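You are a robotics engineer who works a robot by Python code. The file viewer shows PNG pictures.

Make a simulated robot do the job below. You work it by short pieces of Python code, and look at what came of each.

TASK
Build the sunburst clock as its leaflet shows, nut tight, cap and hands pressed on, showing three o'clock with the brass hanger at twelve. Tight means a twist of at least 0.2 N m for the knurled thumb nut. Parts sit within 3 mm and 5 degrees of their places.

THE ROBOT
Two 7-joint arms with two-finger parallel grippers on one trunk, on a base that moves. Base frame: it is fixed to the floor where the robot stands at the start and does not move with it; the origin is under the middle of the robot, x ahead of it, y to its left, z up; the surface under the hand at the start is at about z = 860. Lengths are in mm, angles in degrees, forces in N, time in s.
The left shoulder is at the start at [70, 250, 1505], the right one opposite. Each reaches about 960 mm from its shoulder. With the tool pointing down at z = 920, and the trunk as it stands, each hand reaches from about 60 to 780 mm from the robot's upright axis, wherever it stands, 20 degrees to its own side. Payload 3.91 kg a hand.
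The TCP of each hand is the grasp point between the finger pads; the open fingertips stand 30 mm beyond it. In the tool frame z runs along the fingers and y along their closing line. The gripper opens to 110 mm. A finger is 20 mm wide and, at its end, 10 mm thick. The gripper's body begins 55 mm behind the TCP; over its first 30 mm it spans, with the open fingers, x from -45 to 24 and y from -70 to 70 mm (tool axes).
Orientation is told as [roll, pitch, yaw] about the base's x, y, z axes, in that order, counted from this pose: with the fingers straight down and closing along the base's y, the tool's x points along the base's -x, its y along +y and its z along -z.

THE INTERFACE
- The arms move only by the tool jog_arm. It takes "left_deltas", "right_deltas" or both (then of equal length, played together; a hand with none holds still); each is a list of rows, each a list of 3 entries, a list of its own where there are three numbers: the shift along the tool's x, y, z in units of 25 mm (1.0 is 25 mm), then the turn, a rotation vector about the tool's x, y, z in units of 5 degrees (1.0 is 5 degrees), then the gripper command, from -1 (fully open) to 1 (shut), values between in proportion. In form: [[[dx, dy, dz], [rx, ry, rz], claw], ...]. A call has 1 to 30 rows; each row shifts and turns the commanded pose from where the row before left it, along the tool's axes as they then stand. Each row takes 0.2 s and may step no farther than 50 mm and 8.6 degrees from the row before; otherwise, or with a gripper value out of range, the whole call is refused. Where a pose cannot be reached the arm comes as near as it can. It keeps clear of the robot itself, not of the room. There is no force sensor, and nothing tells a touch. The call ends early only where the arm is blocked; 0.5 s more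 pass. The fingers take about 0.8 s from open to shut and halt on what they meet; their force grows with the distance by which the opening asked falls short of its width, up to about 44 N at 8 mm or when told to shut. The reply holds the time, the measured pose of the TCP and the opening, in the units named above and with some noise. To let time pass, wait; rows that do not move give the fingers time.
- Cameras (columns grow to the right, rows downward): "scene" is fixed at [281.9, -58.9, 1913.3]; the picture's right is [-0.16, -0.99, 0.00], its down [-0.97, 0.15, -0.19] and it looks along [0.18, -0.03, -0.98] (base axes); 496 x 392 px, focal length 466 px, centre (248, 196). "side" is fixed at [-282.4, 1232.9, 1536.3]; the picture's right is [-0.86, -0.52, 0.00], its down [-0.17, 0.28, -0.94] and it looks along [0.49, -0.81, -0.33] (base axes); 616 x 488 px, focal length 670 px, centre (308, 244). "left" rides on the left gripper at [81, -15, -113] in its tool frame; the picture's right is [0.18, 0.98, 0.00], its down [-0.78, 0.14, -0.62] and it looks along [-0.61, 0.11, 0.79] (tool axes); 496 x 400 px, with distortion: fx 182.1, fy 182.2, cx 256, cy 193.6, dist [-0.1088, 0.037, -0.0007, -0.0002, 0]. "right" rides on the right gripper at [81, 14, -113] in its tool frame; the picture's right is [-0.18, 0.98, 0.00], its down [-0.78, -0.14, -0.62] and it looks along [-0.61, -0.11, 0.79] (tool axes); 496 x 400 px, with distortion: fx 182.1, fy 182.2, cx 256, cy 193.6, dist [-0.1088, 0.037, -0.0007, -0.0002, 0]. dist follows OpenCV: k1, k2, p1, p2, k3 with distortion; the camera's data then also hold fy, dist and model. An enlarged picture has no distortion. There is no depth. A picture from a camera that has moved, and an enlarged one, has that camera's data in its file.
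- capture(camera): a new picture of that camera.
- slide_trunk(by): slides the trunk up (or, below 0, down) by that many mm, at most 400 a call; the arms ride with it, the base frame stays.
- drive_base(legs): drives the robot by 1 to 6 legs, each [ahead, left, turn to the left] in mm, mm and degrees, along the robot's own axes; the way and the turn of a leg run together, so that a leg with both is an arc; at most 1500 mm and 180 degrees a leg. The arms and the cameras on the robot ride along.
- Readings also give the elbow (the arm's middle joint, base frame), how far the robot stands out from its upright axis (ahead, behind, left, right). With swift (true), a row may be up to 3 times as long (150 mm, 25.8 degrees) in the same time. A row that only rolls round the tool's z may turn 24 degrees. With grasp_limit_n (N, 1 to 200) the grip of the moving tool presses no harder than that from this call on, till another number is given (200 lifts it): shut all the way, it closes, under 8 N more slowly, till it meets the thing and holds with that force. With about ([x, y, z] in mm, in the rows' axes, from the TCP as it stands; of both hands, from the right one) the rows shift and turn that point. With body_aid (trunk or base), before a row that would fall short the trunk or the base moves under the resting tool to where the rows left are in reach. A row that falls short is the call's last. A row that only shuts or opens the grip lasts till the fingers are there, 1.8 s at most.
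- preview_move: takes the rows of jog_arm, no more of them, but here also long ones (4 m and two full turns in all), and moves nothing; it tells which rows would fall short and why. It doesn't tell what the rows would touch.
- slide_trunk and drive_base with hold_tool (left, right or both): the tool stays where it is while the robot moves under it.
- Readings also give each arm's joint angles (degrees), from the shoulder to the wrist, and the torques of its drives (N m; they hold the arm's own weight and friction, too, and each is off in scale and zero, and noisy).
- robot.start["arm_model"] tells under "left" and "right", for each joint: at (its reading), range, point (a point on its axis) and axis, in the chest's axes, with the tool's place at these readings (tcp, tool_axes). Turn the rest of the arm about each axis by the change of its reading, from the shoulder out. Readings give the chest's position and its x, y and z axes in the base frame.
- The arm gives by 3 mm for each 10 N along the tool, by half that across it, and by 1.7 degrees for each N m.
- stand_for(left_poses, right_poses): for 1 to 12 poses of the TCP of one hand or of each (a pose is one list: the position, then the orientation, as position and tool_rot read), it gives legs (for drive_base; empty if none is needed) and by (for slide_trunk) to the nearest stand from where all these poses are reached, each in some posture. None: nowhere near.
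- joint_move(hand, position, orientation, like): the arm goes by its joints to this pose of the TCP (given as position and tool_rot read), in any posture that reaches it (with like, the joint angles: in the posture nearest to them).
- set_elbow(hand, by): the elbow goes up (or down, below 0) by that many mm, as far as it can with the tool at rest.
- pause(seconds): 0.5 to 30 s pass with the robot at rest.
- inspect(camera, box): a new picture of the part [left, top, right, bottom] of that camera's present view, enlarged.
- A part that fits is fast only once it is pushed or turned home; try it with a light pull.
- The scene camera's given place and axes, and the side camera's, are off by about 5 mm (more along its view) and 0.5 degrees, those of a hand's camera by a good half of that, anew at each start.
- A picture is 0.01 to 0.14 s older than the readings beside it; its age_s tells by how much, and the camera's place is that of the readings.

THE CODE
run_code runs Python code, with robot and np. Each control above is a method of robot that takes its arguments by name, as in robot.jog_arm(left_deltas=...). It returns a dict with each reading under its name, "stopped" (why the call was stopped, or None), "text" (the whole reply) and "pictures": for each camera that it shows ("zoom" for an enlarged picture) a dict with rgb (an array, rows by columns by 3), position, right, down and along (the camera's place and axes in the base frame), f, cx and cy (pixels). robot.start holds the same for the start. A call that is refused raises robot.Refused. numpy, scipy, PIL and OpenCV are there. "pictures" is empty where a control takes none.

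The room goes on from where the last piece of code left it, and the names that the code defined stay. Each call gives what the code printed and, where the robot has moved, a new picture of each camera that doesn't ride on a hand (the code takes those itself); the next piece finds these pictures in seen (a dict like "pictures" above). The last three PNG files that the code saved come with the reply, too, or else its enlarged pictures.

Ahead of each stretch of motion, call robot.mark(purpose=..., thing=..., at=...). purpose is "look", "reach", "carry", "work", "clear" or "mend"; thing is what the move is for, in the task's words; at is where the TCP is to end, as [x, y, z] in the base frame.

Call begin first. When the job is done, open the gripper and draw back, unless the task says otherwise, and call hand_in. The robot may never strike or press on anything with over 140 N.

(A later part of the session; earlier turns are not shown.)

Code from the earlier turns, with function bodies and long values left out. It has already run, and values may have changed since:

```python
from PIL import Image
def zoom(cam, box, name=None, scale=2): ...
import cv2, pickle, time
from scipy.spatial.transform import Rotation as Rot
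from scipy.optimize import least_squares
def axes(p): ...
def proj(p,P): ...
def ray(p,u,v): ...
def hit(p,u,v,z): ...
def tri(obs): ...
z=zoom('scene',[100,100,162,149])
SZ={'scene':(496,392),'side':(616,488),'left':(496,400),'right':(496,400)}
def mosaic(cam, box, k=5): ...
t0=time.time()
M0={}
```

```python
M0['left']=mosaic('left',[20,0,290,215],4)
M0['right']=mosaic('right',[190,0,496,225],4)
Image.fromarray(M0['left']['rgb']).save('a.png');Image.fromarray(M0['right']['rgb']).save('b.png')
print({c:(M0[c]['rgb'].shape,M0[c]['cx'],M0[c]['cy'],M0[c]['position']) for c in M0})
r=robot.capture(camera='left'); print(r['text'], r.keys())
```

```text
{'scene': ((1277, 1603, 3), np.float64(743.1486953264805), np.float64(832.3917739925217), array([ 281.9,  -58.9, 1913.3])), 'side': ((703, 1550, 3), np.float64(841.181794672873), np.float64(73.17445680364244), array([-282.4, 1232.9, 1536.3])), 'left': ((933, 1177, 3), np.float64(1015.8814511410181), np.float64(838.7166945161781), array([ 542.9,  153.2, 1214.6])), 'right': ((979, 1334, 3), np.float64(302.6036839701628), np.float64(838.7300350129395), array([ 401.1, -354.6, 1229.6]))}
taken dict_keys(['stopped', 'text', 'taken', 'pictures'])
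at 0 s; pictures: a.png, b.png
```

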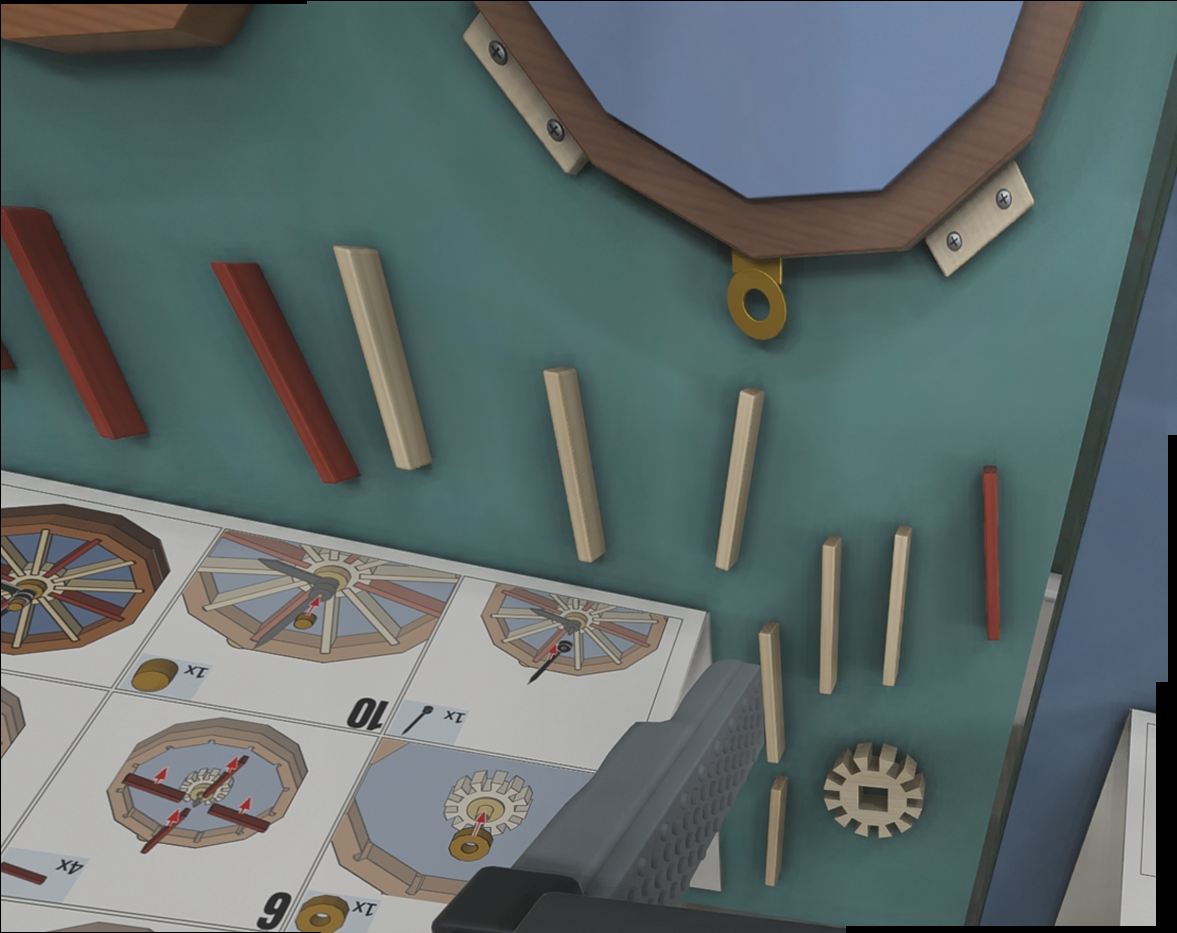

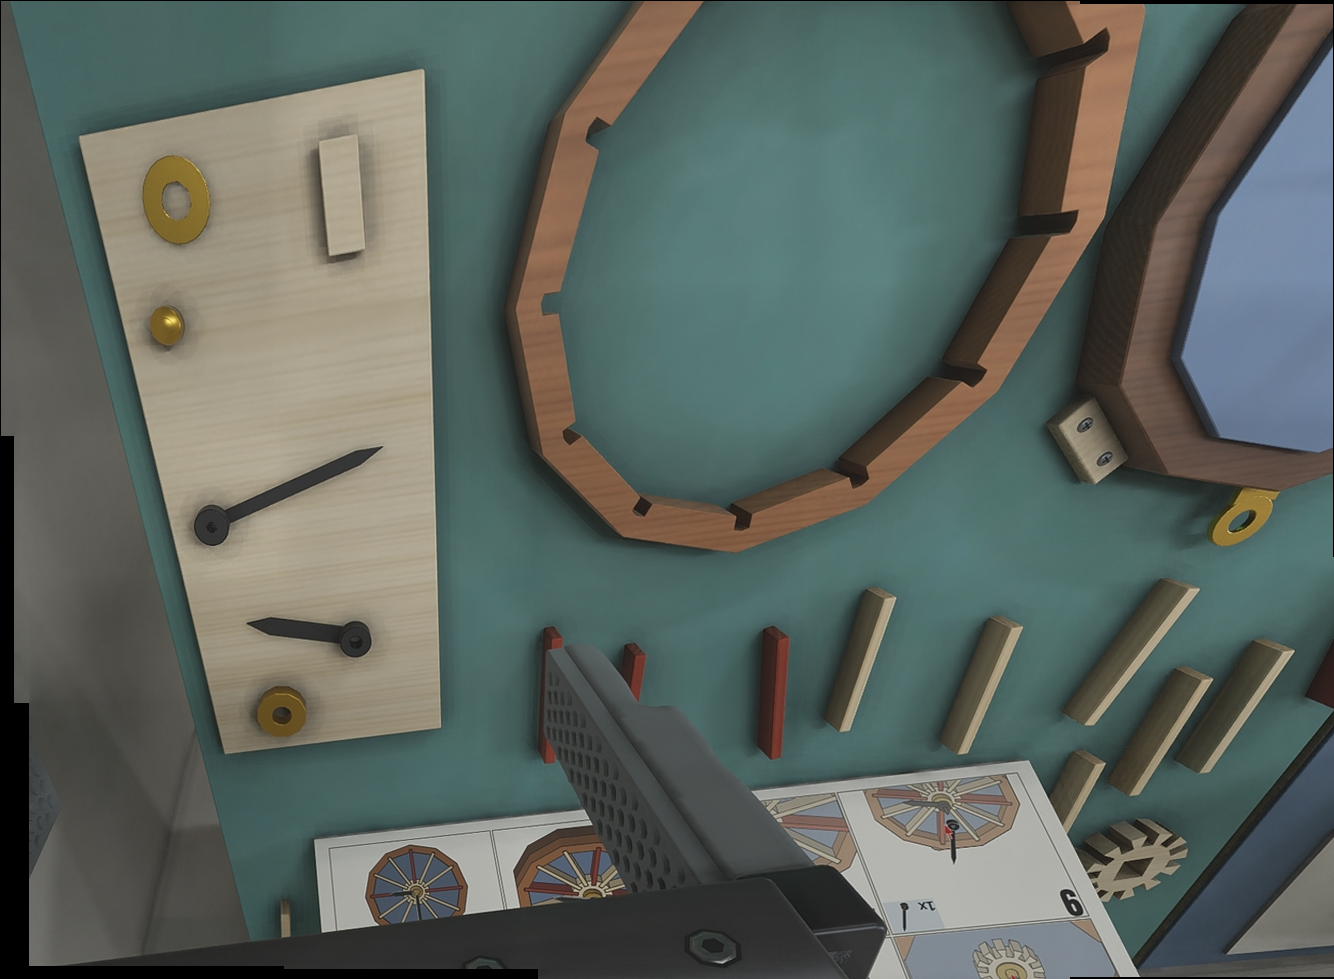

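```python
O={ # name: {cam:(u,v)}
'v0':dict(scene=(379,763),left=(748,198)),
'v1':dict(scene=(482,778),left=(606,111),right=(1213,437),side=(720,344)),
'v2':dict(scene=(563,841),right=(1181,357),side=(825,336)),
'v3':dict(scene=(598,937),right=(1217,215),side=(918,348)),
'v5':dict(scene=(516,1125),side=(1005,421)),
'v6':dict(scene=(413,1164),side=(976,464)),
'v7':dict(scene=(307,1149),side=(898,495)),
'v8':dict(scene=(227,1082),side=(795,505)),
'v9':dict(scene=(193,984),side=(694,490)),
'v10':dict(scene=(212,881),left=(995,83),side=(626,455)),
'v11':dict(scene=(281,801),left=(882,189),side=(613,409)),
's1a':dict(scene=(539,763),left=(555,129),right=(1104,459)),
's1b':dict(scene=(577,793),left=(498,52),right=(1085,424)),
's10a':dict(scene=(232,797),left=(954,241),side=(566,463)),
's10b':dict(scene=(200,834),left=(1003,199),side=(571,484)),
's8':dict(scene=(222,1144),side=(832,566)),
's7':dict(scene=(260,1176),side=(883,561)),
's5':dict(scene=(577,1139),side=(1048,440)),
'tA':dict(scene=(1152,493),right=(441,727),side=(904,143)),
'tB':dict(scene=(1413,465),right=(224,753),side=(1014,79)),
'tC':dict(scene=(1511,1013),right=(80,136),side=(1413,164)),
'tD':dict(scene=(1238,1046),right=(423,69),side=(1317,235)),
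'washer':dict(scene=(1437,972),right=(176,200),side=(1354,170)),
'hanger':dict(scene=(377,703),left=(757,304),right=(1242,518),side=(599,379)),
'r0':dict(scene=(890,686),right=(738,552)),
'r1':dict(scene=(1008,703),right=(624,537)),
'r2':dict(scene=(1105,777),right=(541,455)),
'r3':dict(scene=(1152,890),right=(517,310)),
'r10':dict(scene=(697,821),right=(998,390)),
'r9':dict(scene=(680,941),right=(1104,217)),
'hub':dict(scene=(198,270),left=(873,799),right=(1136,868),side=(163,319)),
'nut':dict(scene=(1348,517),right=(282,715),side=(1018,90)),
'hh':dict(scene=(1267,602),right=(355,641),side=(1033,122)),
'mh':dict(scene=(1421,721),right=(211,527),side=(1182,113)),
'mtip':dict(scene=(1250,790),right=(383,447),side=(1148,176)),
'tblC':dict(scene=(1558,1141),side=(1519,190)),
}
for n,o in O.items():
    X,res=tri([(M0[c],*uv) for c,uv in o.items()]); print(n,X,dict(zip(o,res)))
r=robot.preview_move(left_deltas=[[[0,0,0],[0,0,0],-1]]); print(r)
```

```text
v0 [534.82  64.94 890.3 ] {'scene': 5.75, 'left': 5.75}
v1 [521.99  17.32 883.85] {'scene': 7.82, 'left': 4.37, 'right': 3.92, 'side': 3.54}
v2 [484.46 -13.89 885.6 ] {'scene': 5.63, 'right': 6.0, 'side': 4.59}
v3 [439.06 -23.55 885.35] {'scene': 6.01, 'right': 6.3, 'side': 4.99}
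v5 [359.48  28.95 890.6 ] {'scene': 0.58, 'side': 0.58}
v6 [349.25  75.22 891.38] {'scene': 1.05, 'side': 1.05}
v7 [362.69 119.77 892.09] {'scene': 1.15, 'side': 1.15}
v8 [396.25 150.4  892.07] {'scene': 1.96, 'side': 1.96}
v9 [441.26 160.19 891.82] {'scene': 2.17, 'side': 2.17}
v10 [491.43 142.35 887.51] {'scene': 6.88, 'left': 7.44, 'side': 4.16}
v11 [522.55 108.3  888.98] {'scene': 6.09, 'left': 7.36, 'side': 4.62}
s1a [530.08  -6.75 863.47] {'scene': 7.21, 'left': 4.74, 'right': 2.83}
s1b [513.6  -21.77 863.09] {'scene': 7.12, 'left': 5.01, 'right': 2.4}
s10a [531.74 132.87 870.25] {'scene': 6.3, 'left': 7.22, 'side': 4.68}
s10b [517.18 148.93 870.03] {'scene': 6.7, 'left': 7.37, 'side': 4.36}
s8 [371.82 159.68 873.89] {'scene': 1.54, 'side': 1.54}
s7 [355.47 144.81 873.92] {'scene': 1.3, 'side': 1.3}
s5 [350.37   4.53 873.44] {'scene': 0.7, 'side': 0.7}
tA [ 610.46 -310.22  865.53] {'scene': 5.4, 'right': 5.56, 'side': 2.5}
tB [ 604.37 -433.47  868.06] {'scene': 5.2, 'right': 5.44, 'side': 1.12}
tC [ 345.51 -423.02  866.51] {'scene': 5.46, 'right': 4.79, 'side': 1.44}
tD [ 350.11 -299.45  865.01] {'scene': 5.98, 'right': 5.26, 'side': 2.5}
washer [ 368.64 -393.65  867.95] {'scene': 5.48, 'right': 4.82, 'side': 1.52}
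hanger [565.11  60.34 873.5 ] {'scene': 7.6, 'left': 4.75, 'right': 3.85, 'side': 5.35}
r0 [ 538.22 -168.05  870.56] {'scene': 4.14, 'right': 4.14}
r1 [ 522.62 -220.9   867.05] {'scene': 4.13, 'right': 4.13}
r2 [ 481.83 -259.31  860.81] {'scene': 3.44, 'right': 3.44}
r3 [ 426.2  -270.32  859.53] {'scene': 3.01, 'right': 3.01}
r10 [489.7  -69.81 866.78] {'scene': 3.68, 'right': 3.68}
r9 [435.87 -53.37 867.33] {'scene': 3.51, 'right': 3.51}
hub [785.46 116.46 877.21] {'scene': 7.71, 'left': 1.9, 'right': 5.76, 'side': 4.85}
nut [ 581.64 -395.18  876.79] {'scene': 5.22, 'right': 5.36, 'side': 1.4}
hh [ 547.64 -350.43  876.66] {'scene': 5.81, 'right': 5.44, 'side': 1.32}
mh [ 481.58 -408.41  876.49] {'scene': 5.42, 'right': 5.15, 'side': 0.94}
mtip [ 463.8  -326.92  867.88] {'scene': 5.52, 'right': 5.32, 'side': 1.96}
tblC [ 283.74 -427.45  863.62] {'scene': 1.14, 'side': 1.14}
{'stopped': None, 'text': 'every row is in reach', 'every row is in reach': '', 'pictures': {}}
at 0 s; pictures: scene, side
```

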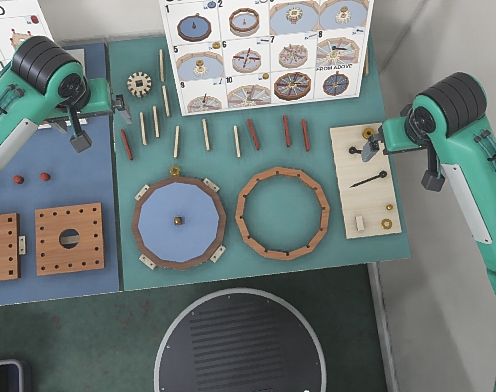

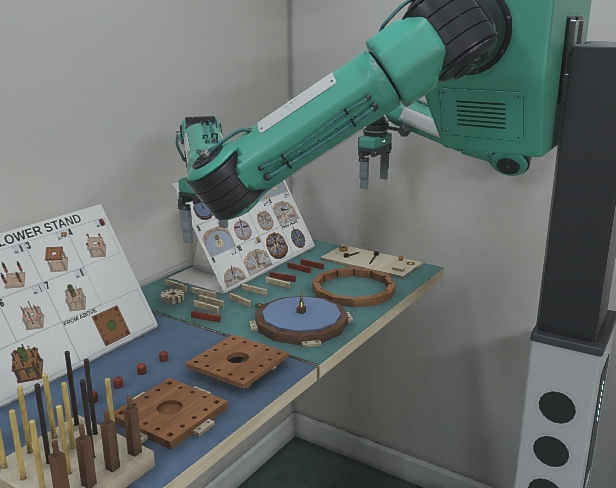

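```python
R0=np.array([[-1,0,0],[0,1,0],[0,0,-1.]])
def Rtool(rpy): return Rot.from_euler('xyz',rpy,degrees=True).as_matrix()@R0
S={'left':(np.array(robot.start['left_position']),Rtool(robot.start['left_tool_rot'])),'right':(np.array(robot.start['right_position']),Rtool(robot.start['right_tool_rot']))}
def show(p,name,box=None,scale=1,lines=(),pts=(),grid=0):
    im=p['rgb']; x0=y0=0
    if box is not None:
        x0,y0,x1,y1=[int(round(b)) for b in box]; x0=max(x0,0);y0=max(y0,0); im=im[y0:y1,x0:x1]
    im=cv2.resize(im,None,fx=scale,fy=scale,interpolation=cv2.INTER_CUBIC).copy()
    T=lambda q:((np.array(q)-[x0,y0])*scale-0.5)
    for L in lines:
        col=(255,255,0)
        if isinstance(L,tuple): L,col=L
        q=T(proj(p,L)); cv2.polylines(im,[(q*16).round().astype(np.int32)],False,col,1,cv2.LINE_AA,4)
    for P in pts:
        q=T(proj(p,P)[0]); cv2.drawMarker(im,tuple(int(round(v)) for v in q),(255,0,255),cv2.MARKER_CROSS,9,1)
    if name: Image.fromarray(im).save(name)
    return im
def boxlines(c,R,lo,hi):
    out=[]
    V=np.array([[x,y,z] for x in (lo[0],hi[0]) for y in (lo[1],hi[1]) for z in (lo[2],hi[2])])@R.T+c
    for a,b in [(0,1),(2,3),(4,5),(6,7),(0,2),(1,3),(4,6),(5,7),(0,4),(1,5),(2,6),(3,7)]: out.append(V[[a,b]])
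    return out
def fingerlines(c,R,op):
    return boxlines(c,R,[-10,op/2,0],[10,op/2+10,30])+boxlines(c,R,[-10,-op/2-10,0],[10,-op/2,30])
F0={}
F0['left']=mosaic('left',[130,140,380,245],5)
F0['right']=mosaic('right',[130,135,380,240],5)
for h in ['left','right']:
    show(F0[h],h+'.png',lines=fingerlines(*S[h],109.8))
    print(S[h][1].T@(F0[h]['position']-S[h][0]), (axes(F0[h])@S[h][1]).round(4).tolist())
```

```text
[  81.4   -12.7  -111.96] [[0.1775, 0.9841, -0.0005], [-0.7755, 0.1396, -0.6157], [-0.6059, 0.1096, 0.7879]]
[  80.57   14.64 -112.63] [[-0.1806, 0.9835, 0.0009], [-0.7749, -0.1418, -0.6159], [-0.6057, -0.1119, 0.7877]]
at 0 s; pictures: left.png, right.png
```

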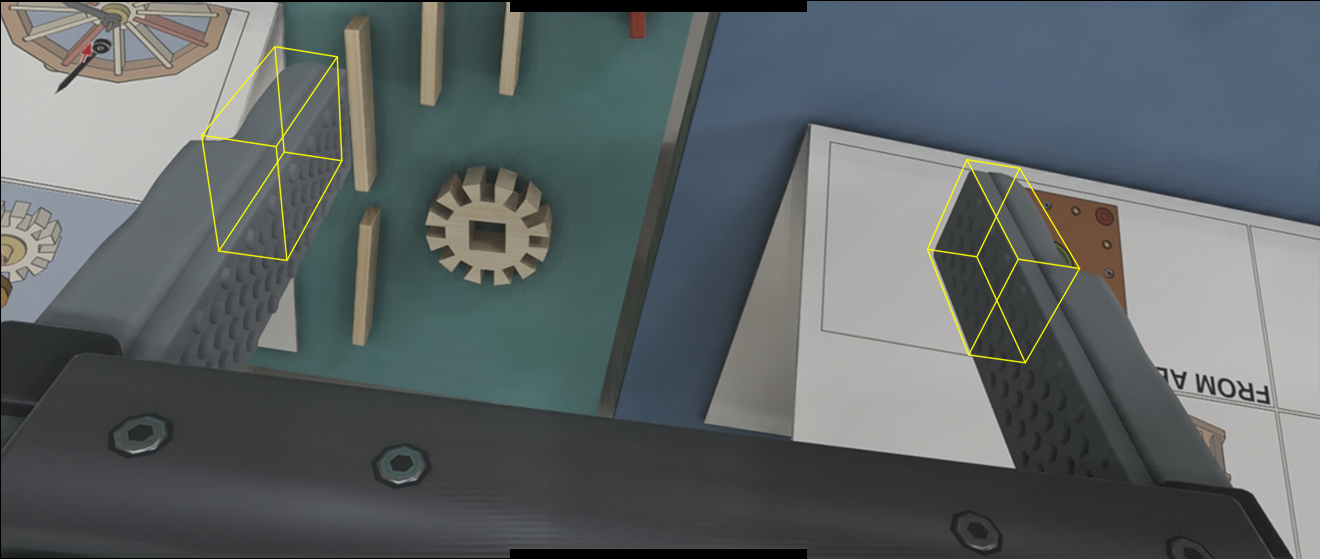

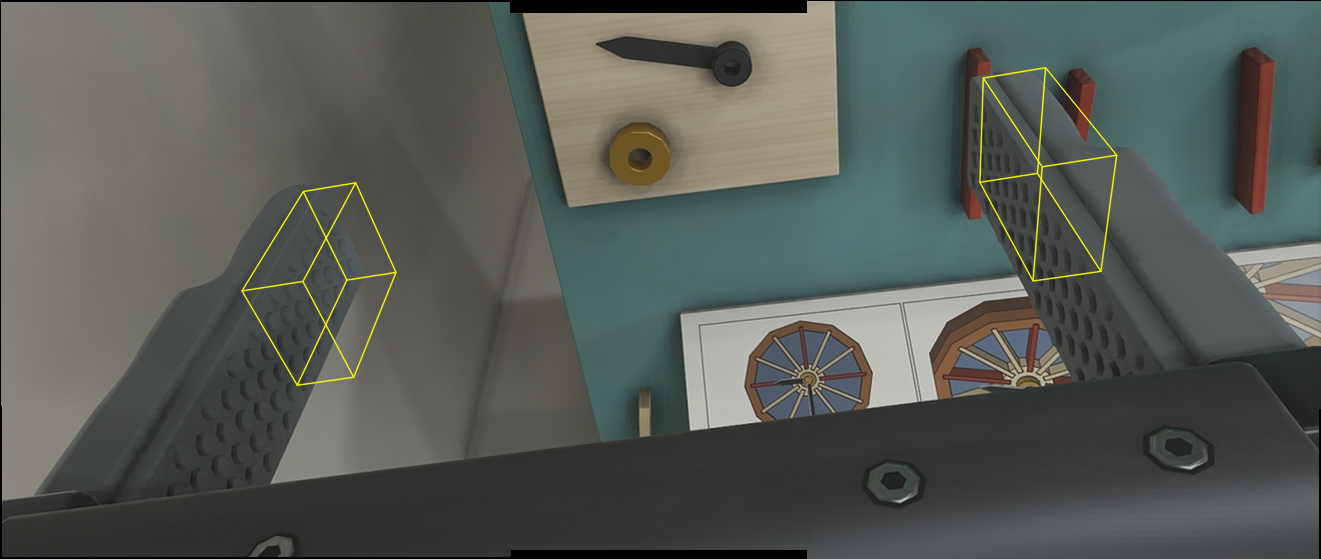

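```python
for i in range(4):
    r=robot.pause(seconds=0.5)
    pl=robot.capture(camera='left')['pictures']['left']; pr=robot.capture(camera='right')['pictures']['right']
    print(r['time'],r['left_position'],r['left_tool_rot'],r['left_opening'],pl['position'],pl['along'].tolist(),r['right_position'],r['right_tool_rot'],pr['position'],pr['along'].tolist(), r['robot x, y, heading'],r['chest position'])
    print(r['left_joint angles'],r['left_joint torques'],r['right_joint torques'])
print(r['text'])
```

```text
0.5 [624.4, 165.5, 1102.6] [0.1, 0.1, 0.0] 109.7 [ 543.3  152.7 1214.7] [0.6035, 0.1102, -0.7897] [481.8, -369.4, 1116.7] [0.2, 0.1, 0.1] [ 401.5 -355.1 1229.6] [0.6037, -0.1088, -0.7898] [0.3, 0.3, 0.3] [4.3, -0.6, 1504.6]
[50.5, 28.5, -60.9, 85.2, 55.4, -93.6, 46.6] [19.18, 2.52, 6.18, 4.16, -0.05, -0.06, 0.14] [8.12, 8.95, 6.59, 3.68, 0.04, 0.01, 0.05]
1.0 [624.4, 165.5, 1102.6] [0.1, 0.1, 0.0] 109.7 [ 543.3  152.7 1214.8] [0.6037, 0.11, -0.7896] [481.8, -369.4, 1116.8] [0.2, 0.1, 0.1] [ 401.5 -355.1 1229.7] [0.6038, -0.109, -0.7897] [0.3, 0.3, 0.3] [4.3, -0.5, 1504.6]
[50.5, 28.5, -60.9, 85.2, 55.4, -93.6, 46.6] [18.84, 2.7, 5.99, 4.04, -0.01, -0.04, 0.1] [7.84, 8.94, 6.51, 3.71, 0.07, 0.04, 0.08]
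1.5 [624.3, 165.5, 1102.6] [0.1, 0.1, 0.0] 109.7 [ 543.2  152.7 1214.7] [0.6037, 0.11, -0.7896] [481.7, -369.4, 1116.8] [0.2, 0.1, 0.1] [ 401.5 -355.1 1229.7] [0.6038, -0.1091, -0.7897] [0.3, 0.3, 0.3] [4.3, -0.5, 1504.6]
[50.5, 28.5, -60.9, 85.2, 55.4, -93.6, 46.6] [19.01, 2.73, 6.04, 4.04, -0.05, -0.04, 0.11] [8.02, 8.23, 6.56, 3.91, 0.03, 0.02, 0.04]
2.0 [624.3, 165.5, 1102.6] [0.1, 0.1, 0.0] 109.7 [ 543.2  152.7 1214.7] [0.6037, 0.11, -0.7896] [481.7, -369.4, 1116.8] [0.2, 0.1, 0.1] [ 401.5 -355.1 1229.7] [0.6038, -0.109, -0.7897] [0.3, 0.3, 0.3] [4.3, -0.5, 1504.6]
[50.5, 28.5, -60.9, 85.2, 55.4, -93.6, 46.6] [19.09, 2.7, 5.97, 4.16, -0.01, -0.05, 0.08] [8.03, 8.39, 6.76, 3.95, 0.07, 0.07, 0.05]
time: 2.0
left_position: [624.3, 165.5, 1102.6]
left_tool_rot: [0.1, 0.1, 0.0]
left_opening: 109.7
left_joint angles: [50.5, 28.5, -60.9, 85.2, 55.4, -93.6, 46.6]
left_joint torques: [19.09, 2.7, 5.97, 4.16, -0.01, -0.05, 0.08]
left_elbow: [353.5, 427.4, 1285.0]
right_position: [481.7, -369.4, 1116.8]
right_tool_rot: [0.2, 0.1, 0.1]
right_opening: 109.9
right_joint angles: [10.2, 36.6, -9.6, 111.4, 40.7, -111.0, 21.5]
right_joint torques: [8.03, 8.39, 6.76, 3.95, 0.07, 0.07, 0.05]
right_elbow: [144.8, -487.9, 1187.6]
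trunk travel left (down, up): [-940.0, 0.0]
robot x, y, heading: [0.3, 0.3, 0.3]
stands out: [680.0, 290.0, 511.0, 569.0]
chest position: [4.3, -0.5, 1504.6]
chest axes: [[1.0, 0.0, -0.0034], [0.0, 1.0, 0.0005], [0.0034, -0.0005, 1.0]]
at 2 s; pictures: scene, side
```

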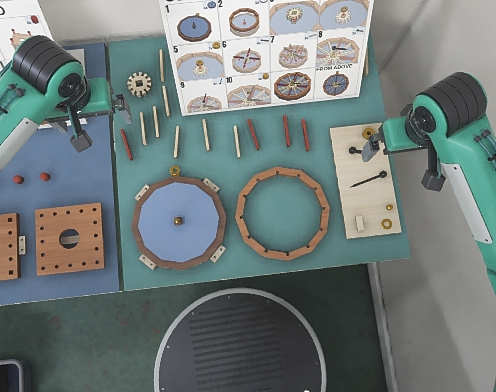

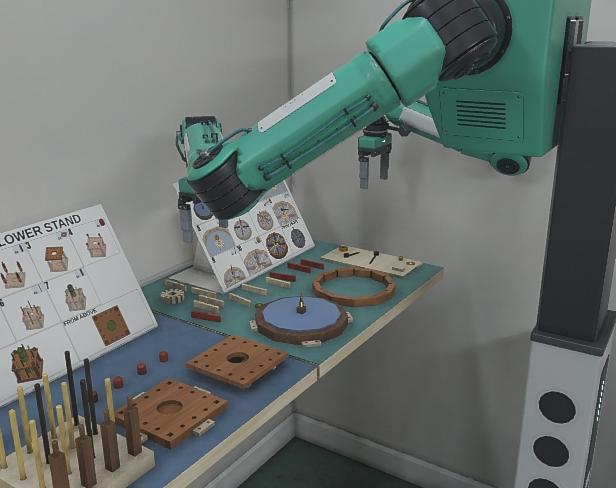

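```python
RD=r
def pose(h,r=None):
    r=r or RD
    return np.array(r[h+'_position']),Rtool(r[h+'_tool_rot'])
G0={}
G0['sideL']=mosaic('side',[160,120,260,255],6)
G0['sideR']=mosaic('side',[335,100,435,200],6)
G0['sceneL']=mosaic('scene',[20,35,140,160],6)
G0['sceneR']=mosaic('scene',[350,70,496,200],6)
a=show(G0['sideL'],None,lines=fingerlines(*pose('left'),109.7)); b=show(G0['sideR'],None,lines=fingerlines(*pose('right'),109.9))
def hcat(*ims):
    H=max(i.shape[0] for i in ims); return np.hstack([np.pad(i,((0,H-i.shape[0]),(0,0),(0,0))) for i in ims])
Image.fromarray(hcat(a,b)).save('a.png')
a=show(G0['sceneL'],None,lines=fingerlines(*pose('left'),109.7)); b=show(G0['sceneR'],None,lines=fingerlines(*pose('right'),109.9))
Image.fromarray(hcat(a,b)).save('b.png')
print({k:v['rgb'].shape for k,v in G0.items()})
```

```text
{'sideL': (810, 606, 3), 'sideR': (600, 606, 3), 'sceneL': (754, 722, 3), 'sceneR': (784, 878, 3)}
at 2 s; pictures: a.png, b.png
```

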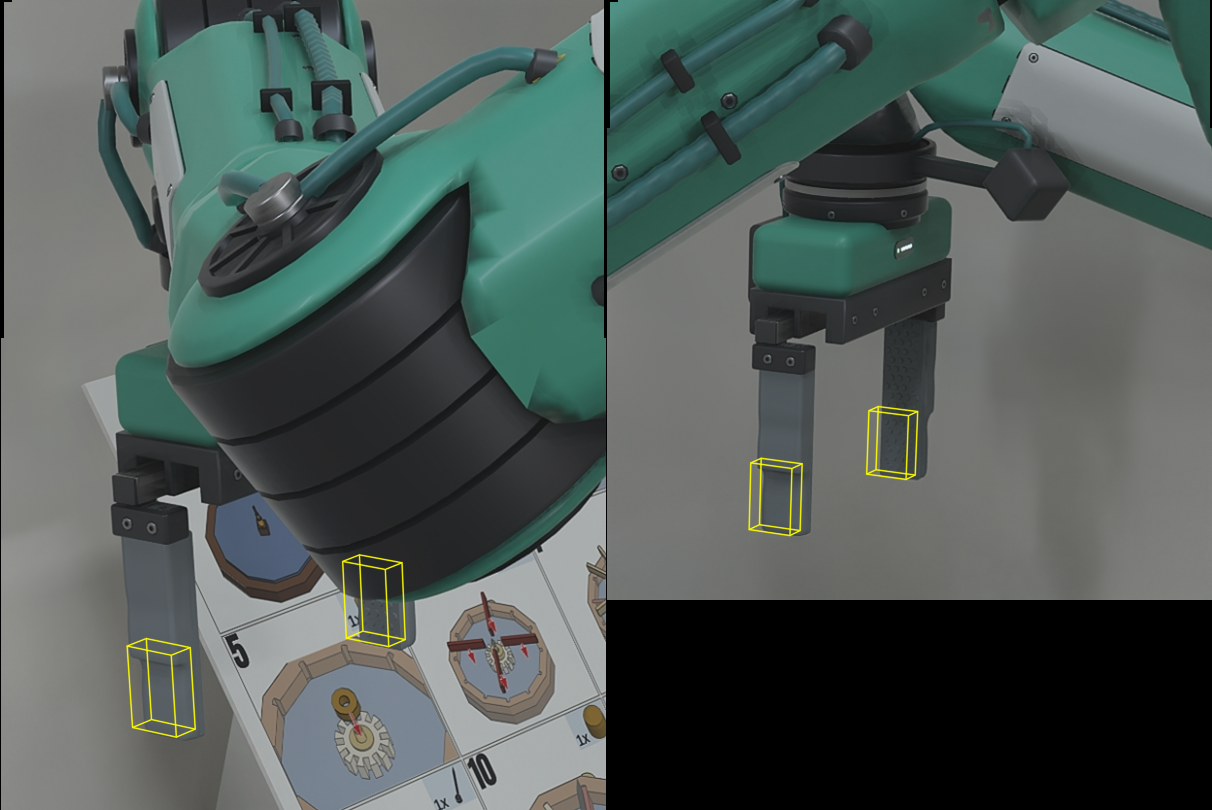

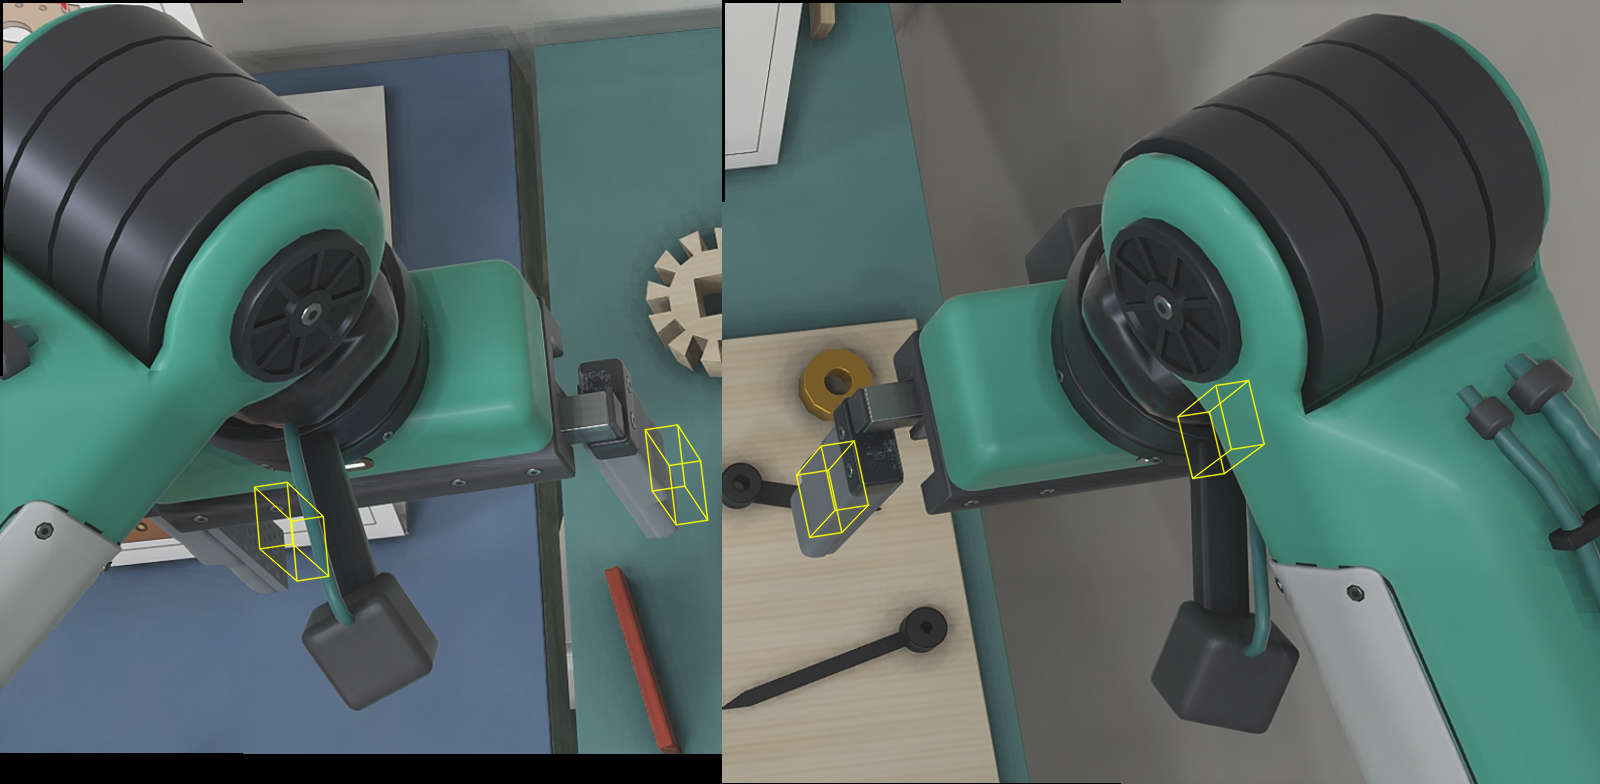

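```python
F0['left']=mosaic('left',[130,140,385,260],5)
F0['right']=mosaic('right',[110,135,385,260],5)
for h in ['left','right']:
    im=F0[h]['rgb'].astype(float); im=((im/255)**0.7*255).astype(np.uint8)
    Image.fromarray(im).save(h+'.png'); print(im.shape)
```

```text
(643, 1355, 3)
(676, 1469, 3)
at 2 s; pictures: left.png, right.png
```

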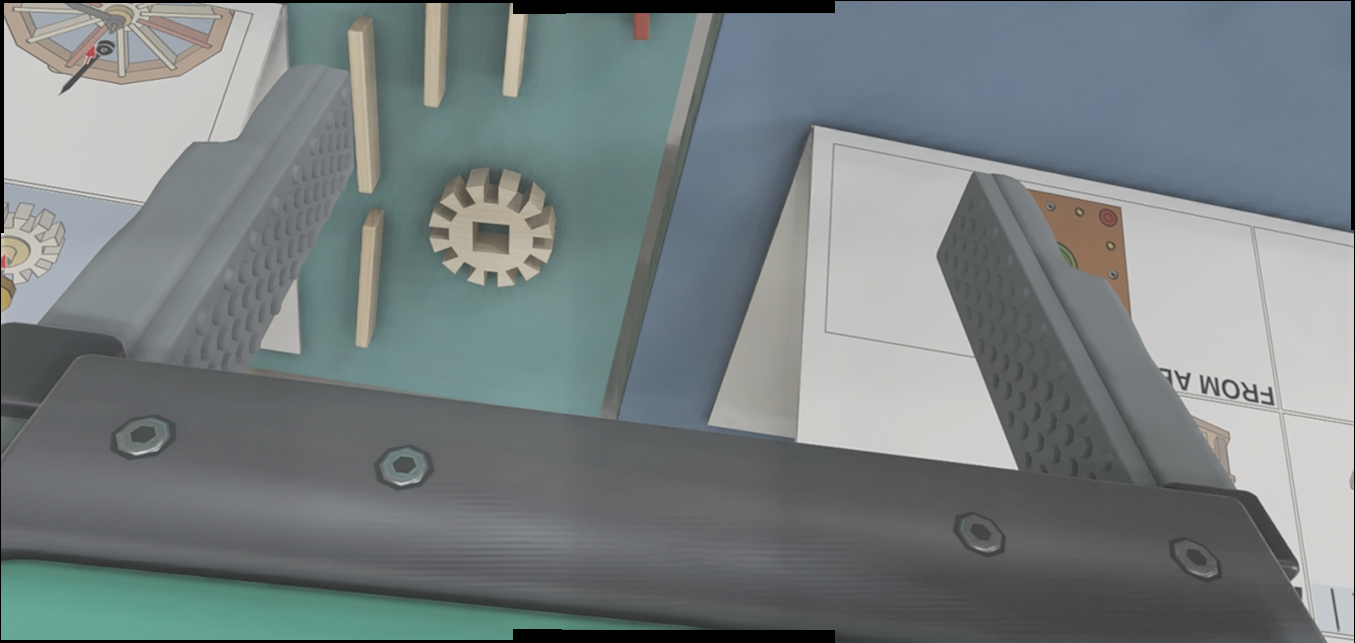

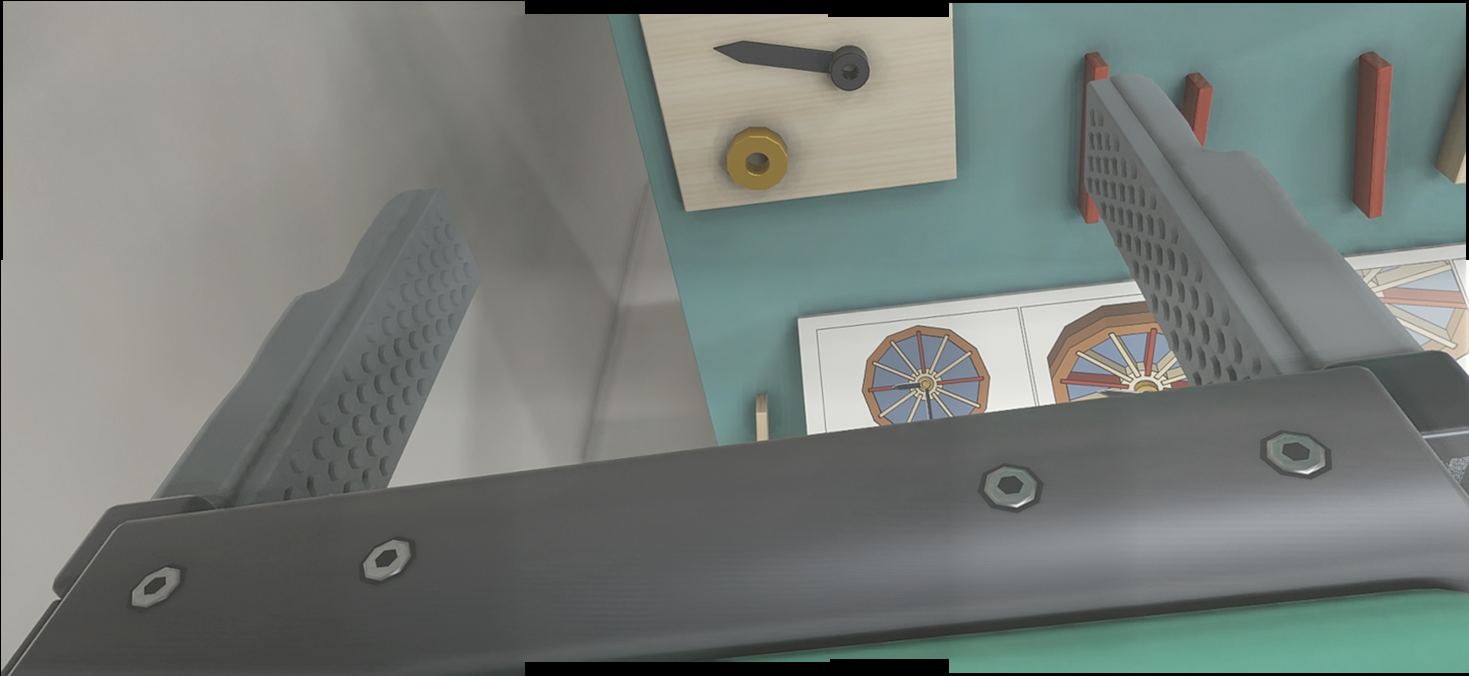

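```python
# corrections: per camera 6 numbers (rotation deg, shift mm) in that camera's own axes
CAL={c:np.zeros(6) for c in SZ}
def fix(p,cal=None,extra=None):
    c=(cal or CAL)[p['cam']]
    if extra is not None: c=c+extra
    A=axes(p); U,_,Vt=np.linalg.svd(A); A=U@Vt
    q=dict(p); q['position']=np.array(p['position'])+c[3:]@A
    A2=Rot.from_rotvec(np.radians(c[:3])).as_matrix().T@A
    q['right'],q['down'],q['along']=A2; return q
def orth(A):
    U,_,Vt=np.linalg.svd(A); return U@Vt
# mount of the reported camera in the reported tool frame
MNT={}
for h in ['left','right']:
    c,R=pose(h); MNT[h]=(R.T@(F0[h]['position']-c), orth(axes(F0[h]))@R); print(h,MNT[h][0],MNT[h][1].round(4).tolist())
def toolof(p):
    t,A=MNT[p['cam']]; R=orth(axes(p)).T@A
    return np.array(p['position'])-R@t,R
TO=[] # tool point observations: pic, hand, kind, uv, sigma px
def scr(k): return ('s',k)
for k,uv in zip([-2,-1,1,2],[(143,435),(404,465),(981,533),(1196,558)]): TO.append((F0['left'],'left',scr(k),uv,1.5))
for k,uv in zip([-2,-1,1,2],[(155,586),(386,559),(1011,485),(1296,452)]): TO.append((F0['right'],'right',scr(k),uv,1.5))
for k,uv in zip([(1,-1),(-1,-1),(1,1),(-1,1)],[(348,71),(355,168),(975,172),(937,257)]): TO.append((F0['left'],'left',('p',k),uv,2))
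for k,uv in zip([(1,-1),(-1,-1),(1,1),(-1,1)],[(440,188),(479,270),(1089,83),(1086,183)]): TO.append((F0['right'],'right',('p',k),uv,2))
for k,uv in zip([-2,-1,2],[(534,472),(459,482),(201,518)]): TO.append((G0['sceneL'],'left',scr(k),uv,1.5))
for k,uv in zip([2,1],[(250,503),(325,491)]): TO.append((G0['sceneR'],'right',scr(k),uv,1.5))
for k,uv in zip([2,1,-1,-2],[(249,320),(270,311),(319,292),(338,284)]): TO.append((G0['sideR'],'right',scr(k),uv,1.5))
TO.append((G0['sideL'],'left',scr(2),(237,475),1.5))
for g,h,sy,off in [('sideL','left',1,(10,4)),('sideL','left',-1,(10,4)),('sideR','right',1,(12,0)),('sideR','right',-1,(13,0)),('sceneL','left',-1,(-29,13)),('sceneR','right',1,(-10,20))]:
    c,R=pose(h); P=np.array([0,sy*60,30.]); uv=proj(G0[g],c+R@P)[0]+off; TO.append((G0[g],h,('x',P),uv,3))
HP={h:pose(h) for h in ['left','right']}; OP={'left':109.7,'right':109.9}
names=list(O); X0=np.array([tri([(M0[c],*uv) for c,uv in O[n].items()])[0] for n in names])
cams=list(SZ)
groups=[[n for n in names if n[0]=='v'],[n for n in names if n[0]=='s'],[n for n in names if n in('tA','tB','tC','tD')],[n for n in names if n[0]=='r']]
def unpack(x): return {c:x[6*i:6*i+6] for i,c in enumerate(cams)},x[24:30],x[30:].reshape(-1,3)
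def res(x,verbose=False):
    cal,g,X=unpack(x); out=[]
    Mf={c:fix(M0[c],cal) for c in cams}
    for n,P in zip(names,X):
        for c,uv in O[n].items():
            e=proj(Mf[c],P)[0]-uv; out+=list(e/1.2)
            if verbose and np.abs(e).max()>2: print(n,c,e)
    for p,h,(k,a),uv,s in TO:
        if k=='s': P=np.array([g[0],np.sign(a)*g[abs(a)],g[3]])
        elif k=='p': P=np.array([a[0]*g[4],a[1]*OP[h]/2,g[5]])
        else: P=a
        c,R=HP[h]; e=proj(fix(p,cal),c+R@P)[0]-uv; out+=list(e/s)
        if verbose: print(p['cam'],h,k,a,e)
    for gr in groups:
        z=np.array([X[names.index(n)][2] for n in gr]); out+=list((z-z.mean())/0.1)
    for c in cams:
        s=np.array([.5,.5,.5,5,5,8]) if c in('scene','side') else np.array([.3,.3,.3,3,3,4]); out+=list(cal[c]/s)
    out+=[(g[0]-24)/2,(g[4]-10)/0.7,(g[5]-30)/0.5]
    return np.array(out)
x0=np.r_[np.zeros(24),24,27,50,-65,10,30,X0.ravel()]
sol=least_squares(res,x0,loss='soft_l1'); cal,g,X=unpack(sol.x); res(sol.x,True)
print(cal,g)
for n,P in zip(names,X): print(n,P)
J=sol.jac; print('sd',np.sqrt(np.diag(np.linalg.inv(J.T@J)))[:36])
CAL.update({c:cal[c].copy() for c in cal}); W=dict(zip(names,X))
```

```text
left [  81.3   -12.6  -111.98] [[0.1774, 0.9841, 0.0005], [-0.7762, 0.1403, -0.6147], [-0.6051, 0.1086, 0.7887]]
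right [  80.37   14.83 -112.71] [[-0.1806, 0.9836, 0.0022], [-0.7755, -0.141, -0.6154], [-0.605, -0.1128, 0.7882]]
v1 right [4.   0.77]
v1 side [ 5.53 -0.31]
v2 side [-3.08 -0.42]
v3 side [-4.73 -0.11]
v11 side [-0.61  2.27]
hanger right [-0.21  2.17]
r0 right [-2.02 -0.24]
left left s -2 [-0.03 -0.55]
left left s -1 [-0.25  0.08]
left left s 1 [ 0.06 -0.13]
left left s 2 [0.28 0.15]
right right s -2 [0.46 0.29]
right right s -1 [-0.13  0.06]
right right s 1 [-0.26  0.23]
right right s 2 [ 0.31 -0.51]
left left p (1, -1) [2.85 1.58]
left left p (-1, -1) [-0.34  0.39]
left left p (1, 1) [-1.65  0.93]
left left p (-1, 1) [-0.44 -1.09]
right right p (1, -1) [ 0.08 -0.53]
right right p (-1, -1) [1.85 4.66]
right right p (1, 1) [-1.2  -1.77]
right right p (-1, 1) [-1.03 -0.35]
scene left s -2 [-0.84 -1.14]
scene left s -1 [-0.31 -0.5 ]
scene left s 2 [0.42 0.28]
scene right s 2 [ 0.01 -0.14]
scene right s 1 [0.12 0.53]
side right s 2 [ 0.35 -0.42]
side right s 1 [-0.1   0.36]
side right s -1 [-0.56 -0.05]
side right s -2 [-0.3   0.25]
side left s 2 [ 0.18 -0.09]
side left x [ 0. 60. 30.] [ 2.36 -0.91]
side left x [  0. -60.  30.] [ 2.5  -1.88]
side right x [ 0. 60. 30.] [ 1.71 -1.12]
side right x [  0. -60.  30.] [ 0.68 -1.66]
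scene left x [  0. -60.  30.] [-1.74  1.13]
scene right x [ 0. 60. 30.] [4.84 2.74]
{'scene': array([ 0.4 ,  0.28, -0.15,  1.52, -1.89, 16.95]), 'side': array([-0.02, -0.14,  0.15, -1.65, -0.73,  4.83]), 'left': array([-0.04, -0.2 ,  0.03, -0.6 , -1.11, -1.7 ]), 'right': array([ 0.12,  0.27, -0.11,  3.16,  0.17,  4.97])} [ 22.46  25.07  45.62 -62.57   9.37  29.42]
v0 [537.9   58.35 885.4 ]
v1 [524.38  14.   885.37]
v2 [489.97 -17.35 885.42]
v3 [445.4  -27.29 885.4 ]
v5 [370.    19.94 885.39]
v6 [359.99  65.68 885.4 ]
v7 [373.56 109.87 885.41]
v8 [407.08 140.48 885.41]
v9 [451.92 150.48 885.41]
v10 [496.13 137.14 885.41]
v11 [527.53 103.15 885.42]
s1a [531.15 -11.36 867.35]
s1b [515.02 -26.05 867.34]
s10a [536.66 127.65 867.35]
s10b [522.03 143.69 867.36]
s8 [382.77 149.57 867.34]
s7 [366.45 134.71 867.34]
s5 [361.16  -4.58 867.35]
tA [ 615.47 -310.01  865.7 ]
tB [ 610.72 -433.23  865.71]
tC [ 352.74 -422.69  865.71]
tD [ 357.28 -300.27  865.69]
washer [ 375.57 -393.35  867.85]
hanger [567.89  57.13 873.92]
r0 [ 539.46 -172.04  880.08]
r1 [ 523.56 -223.79  880.08]
r2 [ 483.1  -261.24  880.07]
r3 [ 429.99 -271.96  880.08]
r10 [491.36 -78.16 880.06]
r9 [439.49 -62.29 880.07]
hub [787.66 113.69 876.55]
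nut [ 587.46 -394.71  875.59]
hh [ 553.24 -350.1   876.  ]
mh [ 487.81 -407.94  875.61]
mtip [ 469.91 -327.    867.86]
tblC [ 294.42 -433.62  858.61]
sd [0.11 0.08 0.04 1.31 1.68 0.79 0.08 0.07 0.07 1.95 2.16 1.96 0.12 0.1  0.07 0.21 0.48 0.54 0.1  0.06 0.05 0.15 0.46 0.53 0.32 0.12 0.19 0.6  0.17 0.61 0.54
 0.43 0.72 0.54 0.46 0.72]
at 2 s; pictures: none, as the robot has not moved
```

```python
Mf={c:fix(M0[c]) for c in cams}
def T(**o): return tri([(Mf[c],*uv) for c,uv in o.items()])
BL=T(scene=(414,431),left=(706,612),right=(1030,761),side=(420,315)); print('BL',BL)
BR=T(scene=(1298,336),right=(314,840),side=(874,79)); print('BR',BR)
P2=T(scene=(857,213),left=(111,690),side=(620,39)); print(P2)
P3=T(scene=(628,237),left=(383,735),side=(484,82)); print(P3)
P4=T(scene=(400,260),side=(357,139)); print(P4)
n=np.cross(BR[0]-BL[0],P3[0]-BL[0]); n/=np.linalg.norm(n); print(n,np.degrees(np.arccos(abs(n[2]))))
def hitplane(p,u,v,P0,n):
    o,d=ray(p,u,v); return o+d*((P0-o)@n)/(d@n)
TL=hitplane(fix(G0['sideL']),82,383,BL[0],n); print('TL',TL)
print('base back-left',hit(Mf['side'],145,244,862),'front',hit(Mf['side'],420,322,860))
print('table',hit(Mf['scene'],48,63,860),hit(Mf['scene'],120,1270,860),hit(Mf['scene'],1558,1141,860),hit(Mf['scene'],1355,30,860))
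tops={'R1':((112,498),(159,648)),'L1':((210,415),(227,570)),'L2':((274,385),(292,538)),'L3':((322,282),(345,431)),'L4':((307,101),(315,250)),
'L5':((392,483),(379,639)),'L6':((522,448),(544,602)),'L7':((679,481),(698,637)),'R2':((746,447),(793,597)),'R3':((927,427),(946,580)),'R4':((1020,449),(1043,602)),'L8':((1335,72),(1339,221))}
SP={}
for k,(a,b) in tops.items():
    A,B=hit(Mf['scene'],*a,876),hit(Mf['scene'],*b,876); d=A-B
    SP[k]=np.r_[(A+B)[:2]/2,np.degrees(np.arctan2(d[1],d[0]))]; print(k,SP[k],np.linalg.norm(d))
Mr=mosaic('right',[0,0,260,300],2); Image.fromarray(Mr['rgb']).save('a.png')
a=zoom('side',[200,0,500,300],'b.png')
a=zoom('scene',[330,0,496,392],'c.png')
```

```text
BL (array([698.27,  25.25, 865.48]), [0.56, 0.53, 0.24, 0.84])
BR (array([ 682.58, -392.74,  865.37]), [0.83, 0.24, 1.04])
(array([ 734.34, -189.37,  943.62]), [3.85, 4.47, 8.22])
(array([739.85, -85.38, 946.86]), [0.46, 1.35, 1.07])
(array([743.86,  13.81, 947.15]), [0.48, 0.48])
[-0.87  0.03  0.49] 60.69493906291919
TL [ 844.09   23.94 1125.17]
base back-left [887.22  19.3  862.  ] front [701.71  22.58 860.  ]
table [913.41 176.47 860.  ] [335.97 201.05 860.  ] [ 294.28 -433.17  860.  ] [ 835.15 -453.66  860.  ]
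R1 [645.43 158.    10.49] 75.45871557472829
L1 [678.01 116.34  -0.43] 75.4599292594114
L2 [688.4   85.36  -0.31] 74.92022433231125
L3 [735.86  56.24   1.33] 74.6637277115545
L4 [827.61  55.81  -3.95] 76.16961909094123
L5 [633.81  44.64 -11.71] 74.39670458730245
L6 [640.63 -24.19  -0.08] 74.67565917555665
L7 [613.75 -92.2   -1.92] 74.90521271178407
R2 [ 625.6  -131.5     7.73] 75.06374428391952
R3 [ 622.74 -208.79   -2.98] 74.06482976715532
R4 [ 605.7  -250.09   -1.99] 73.93926170322294
L8 [ 768.97 -426.89  -10.22] 76.52589366777393
at 2 s; pictures: a.png, b.png, c.png
```

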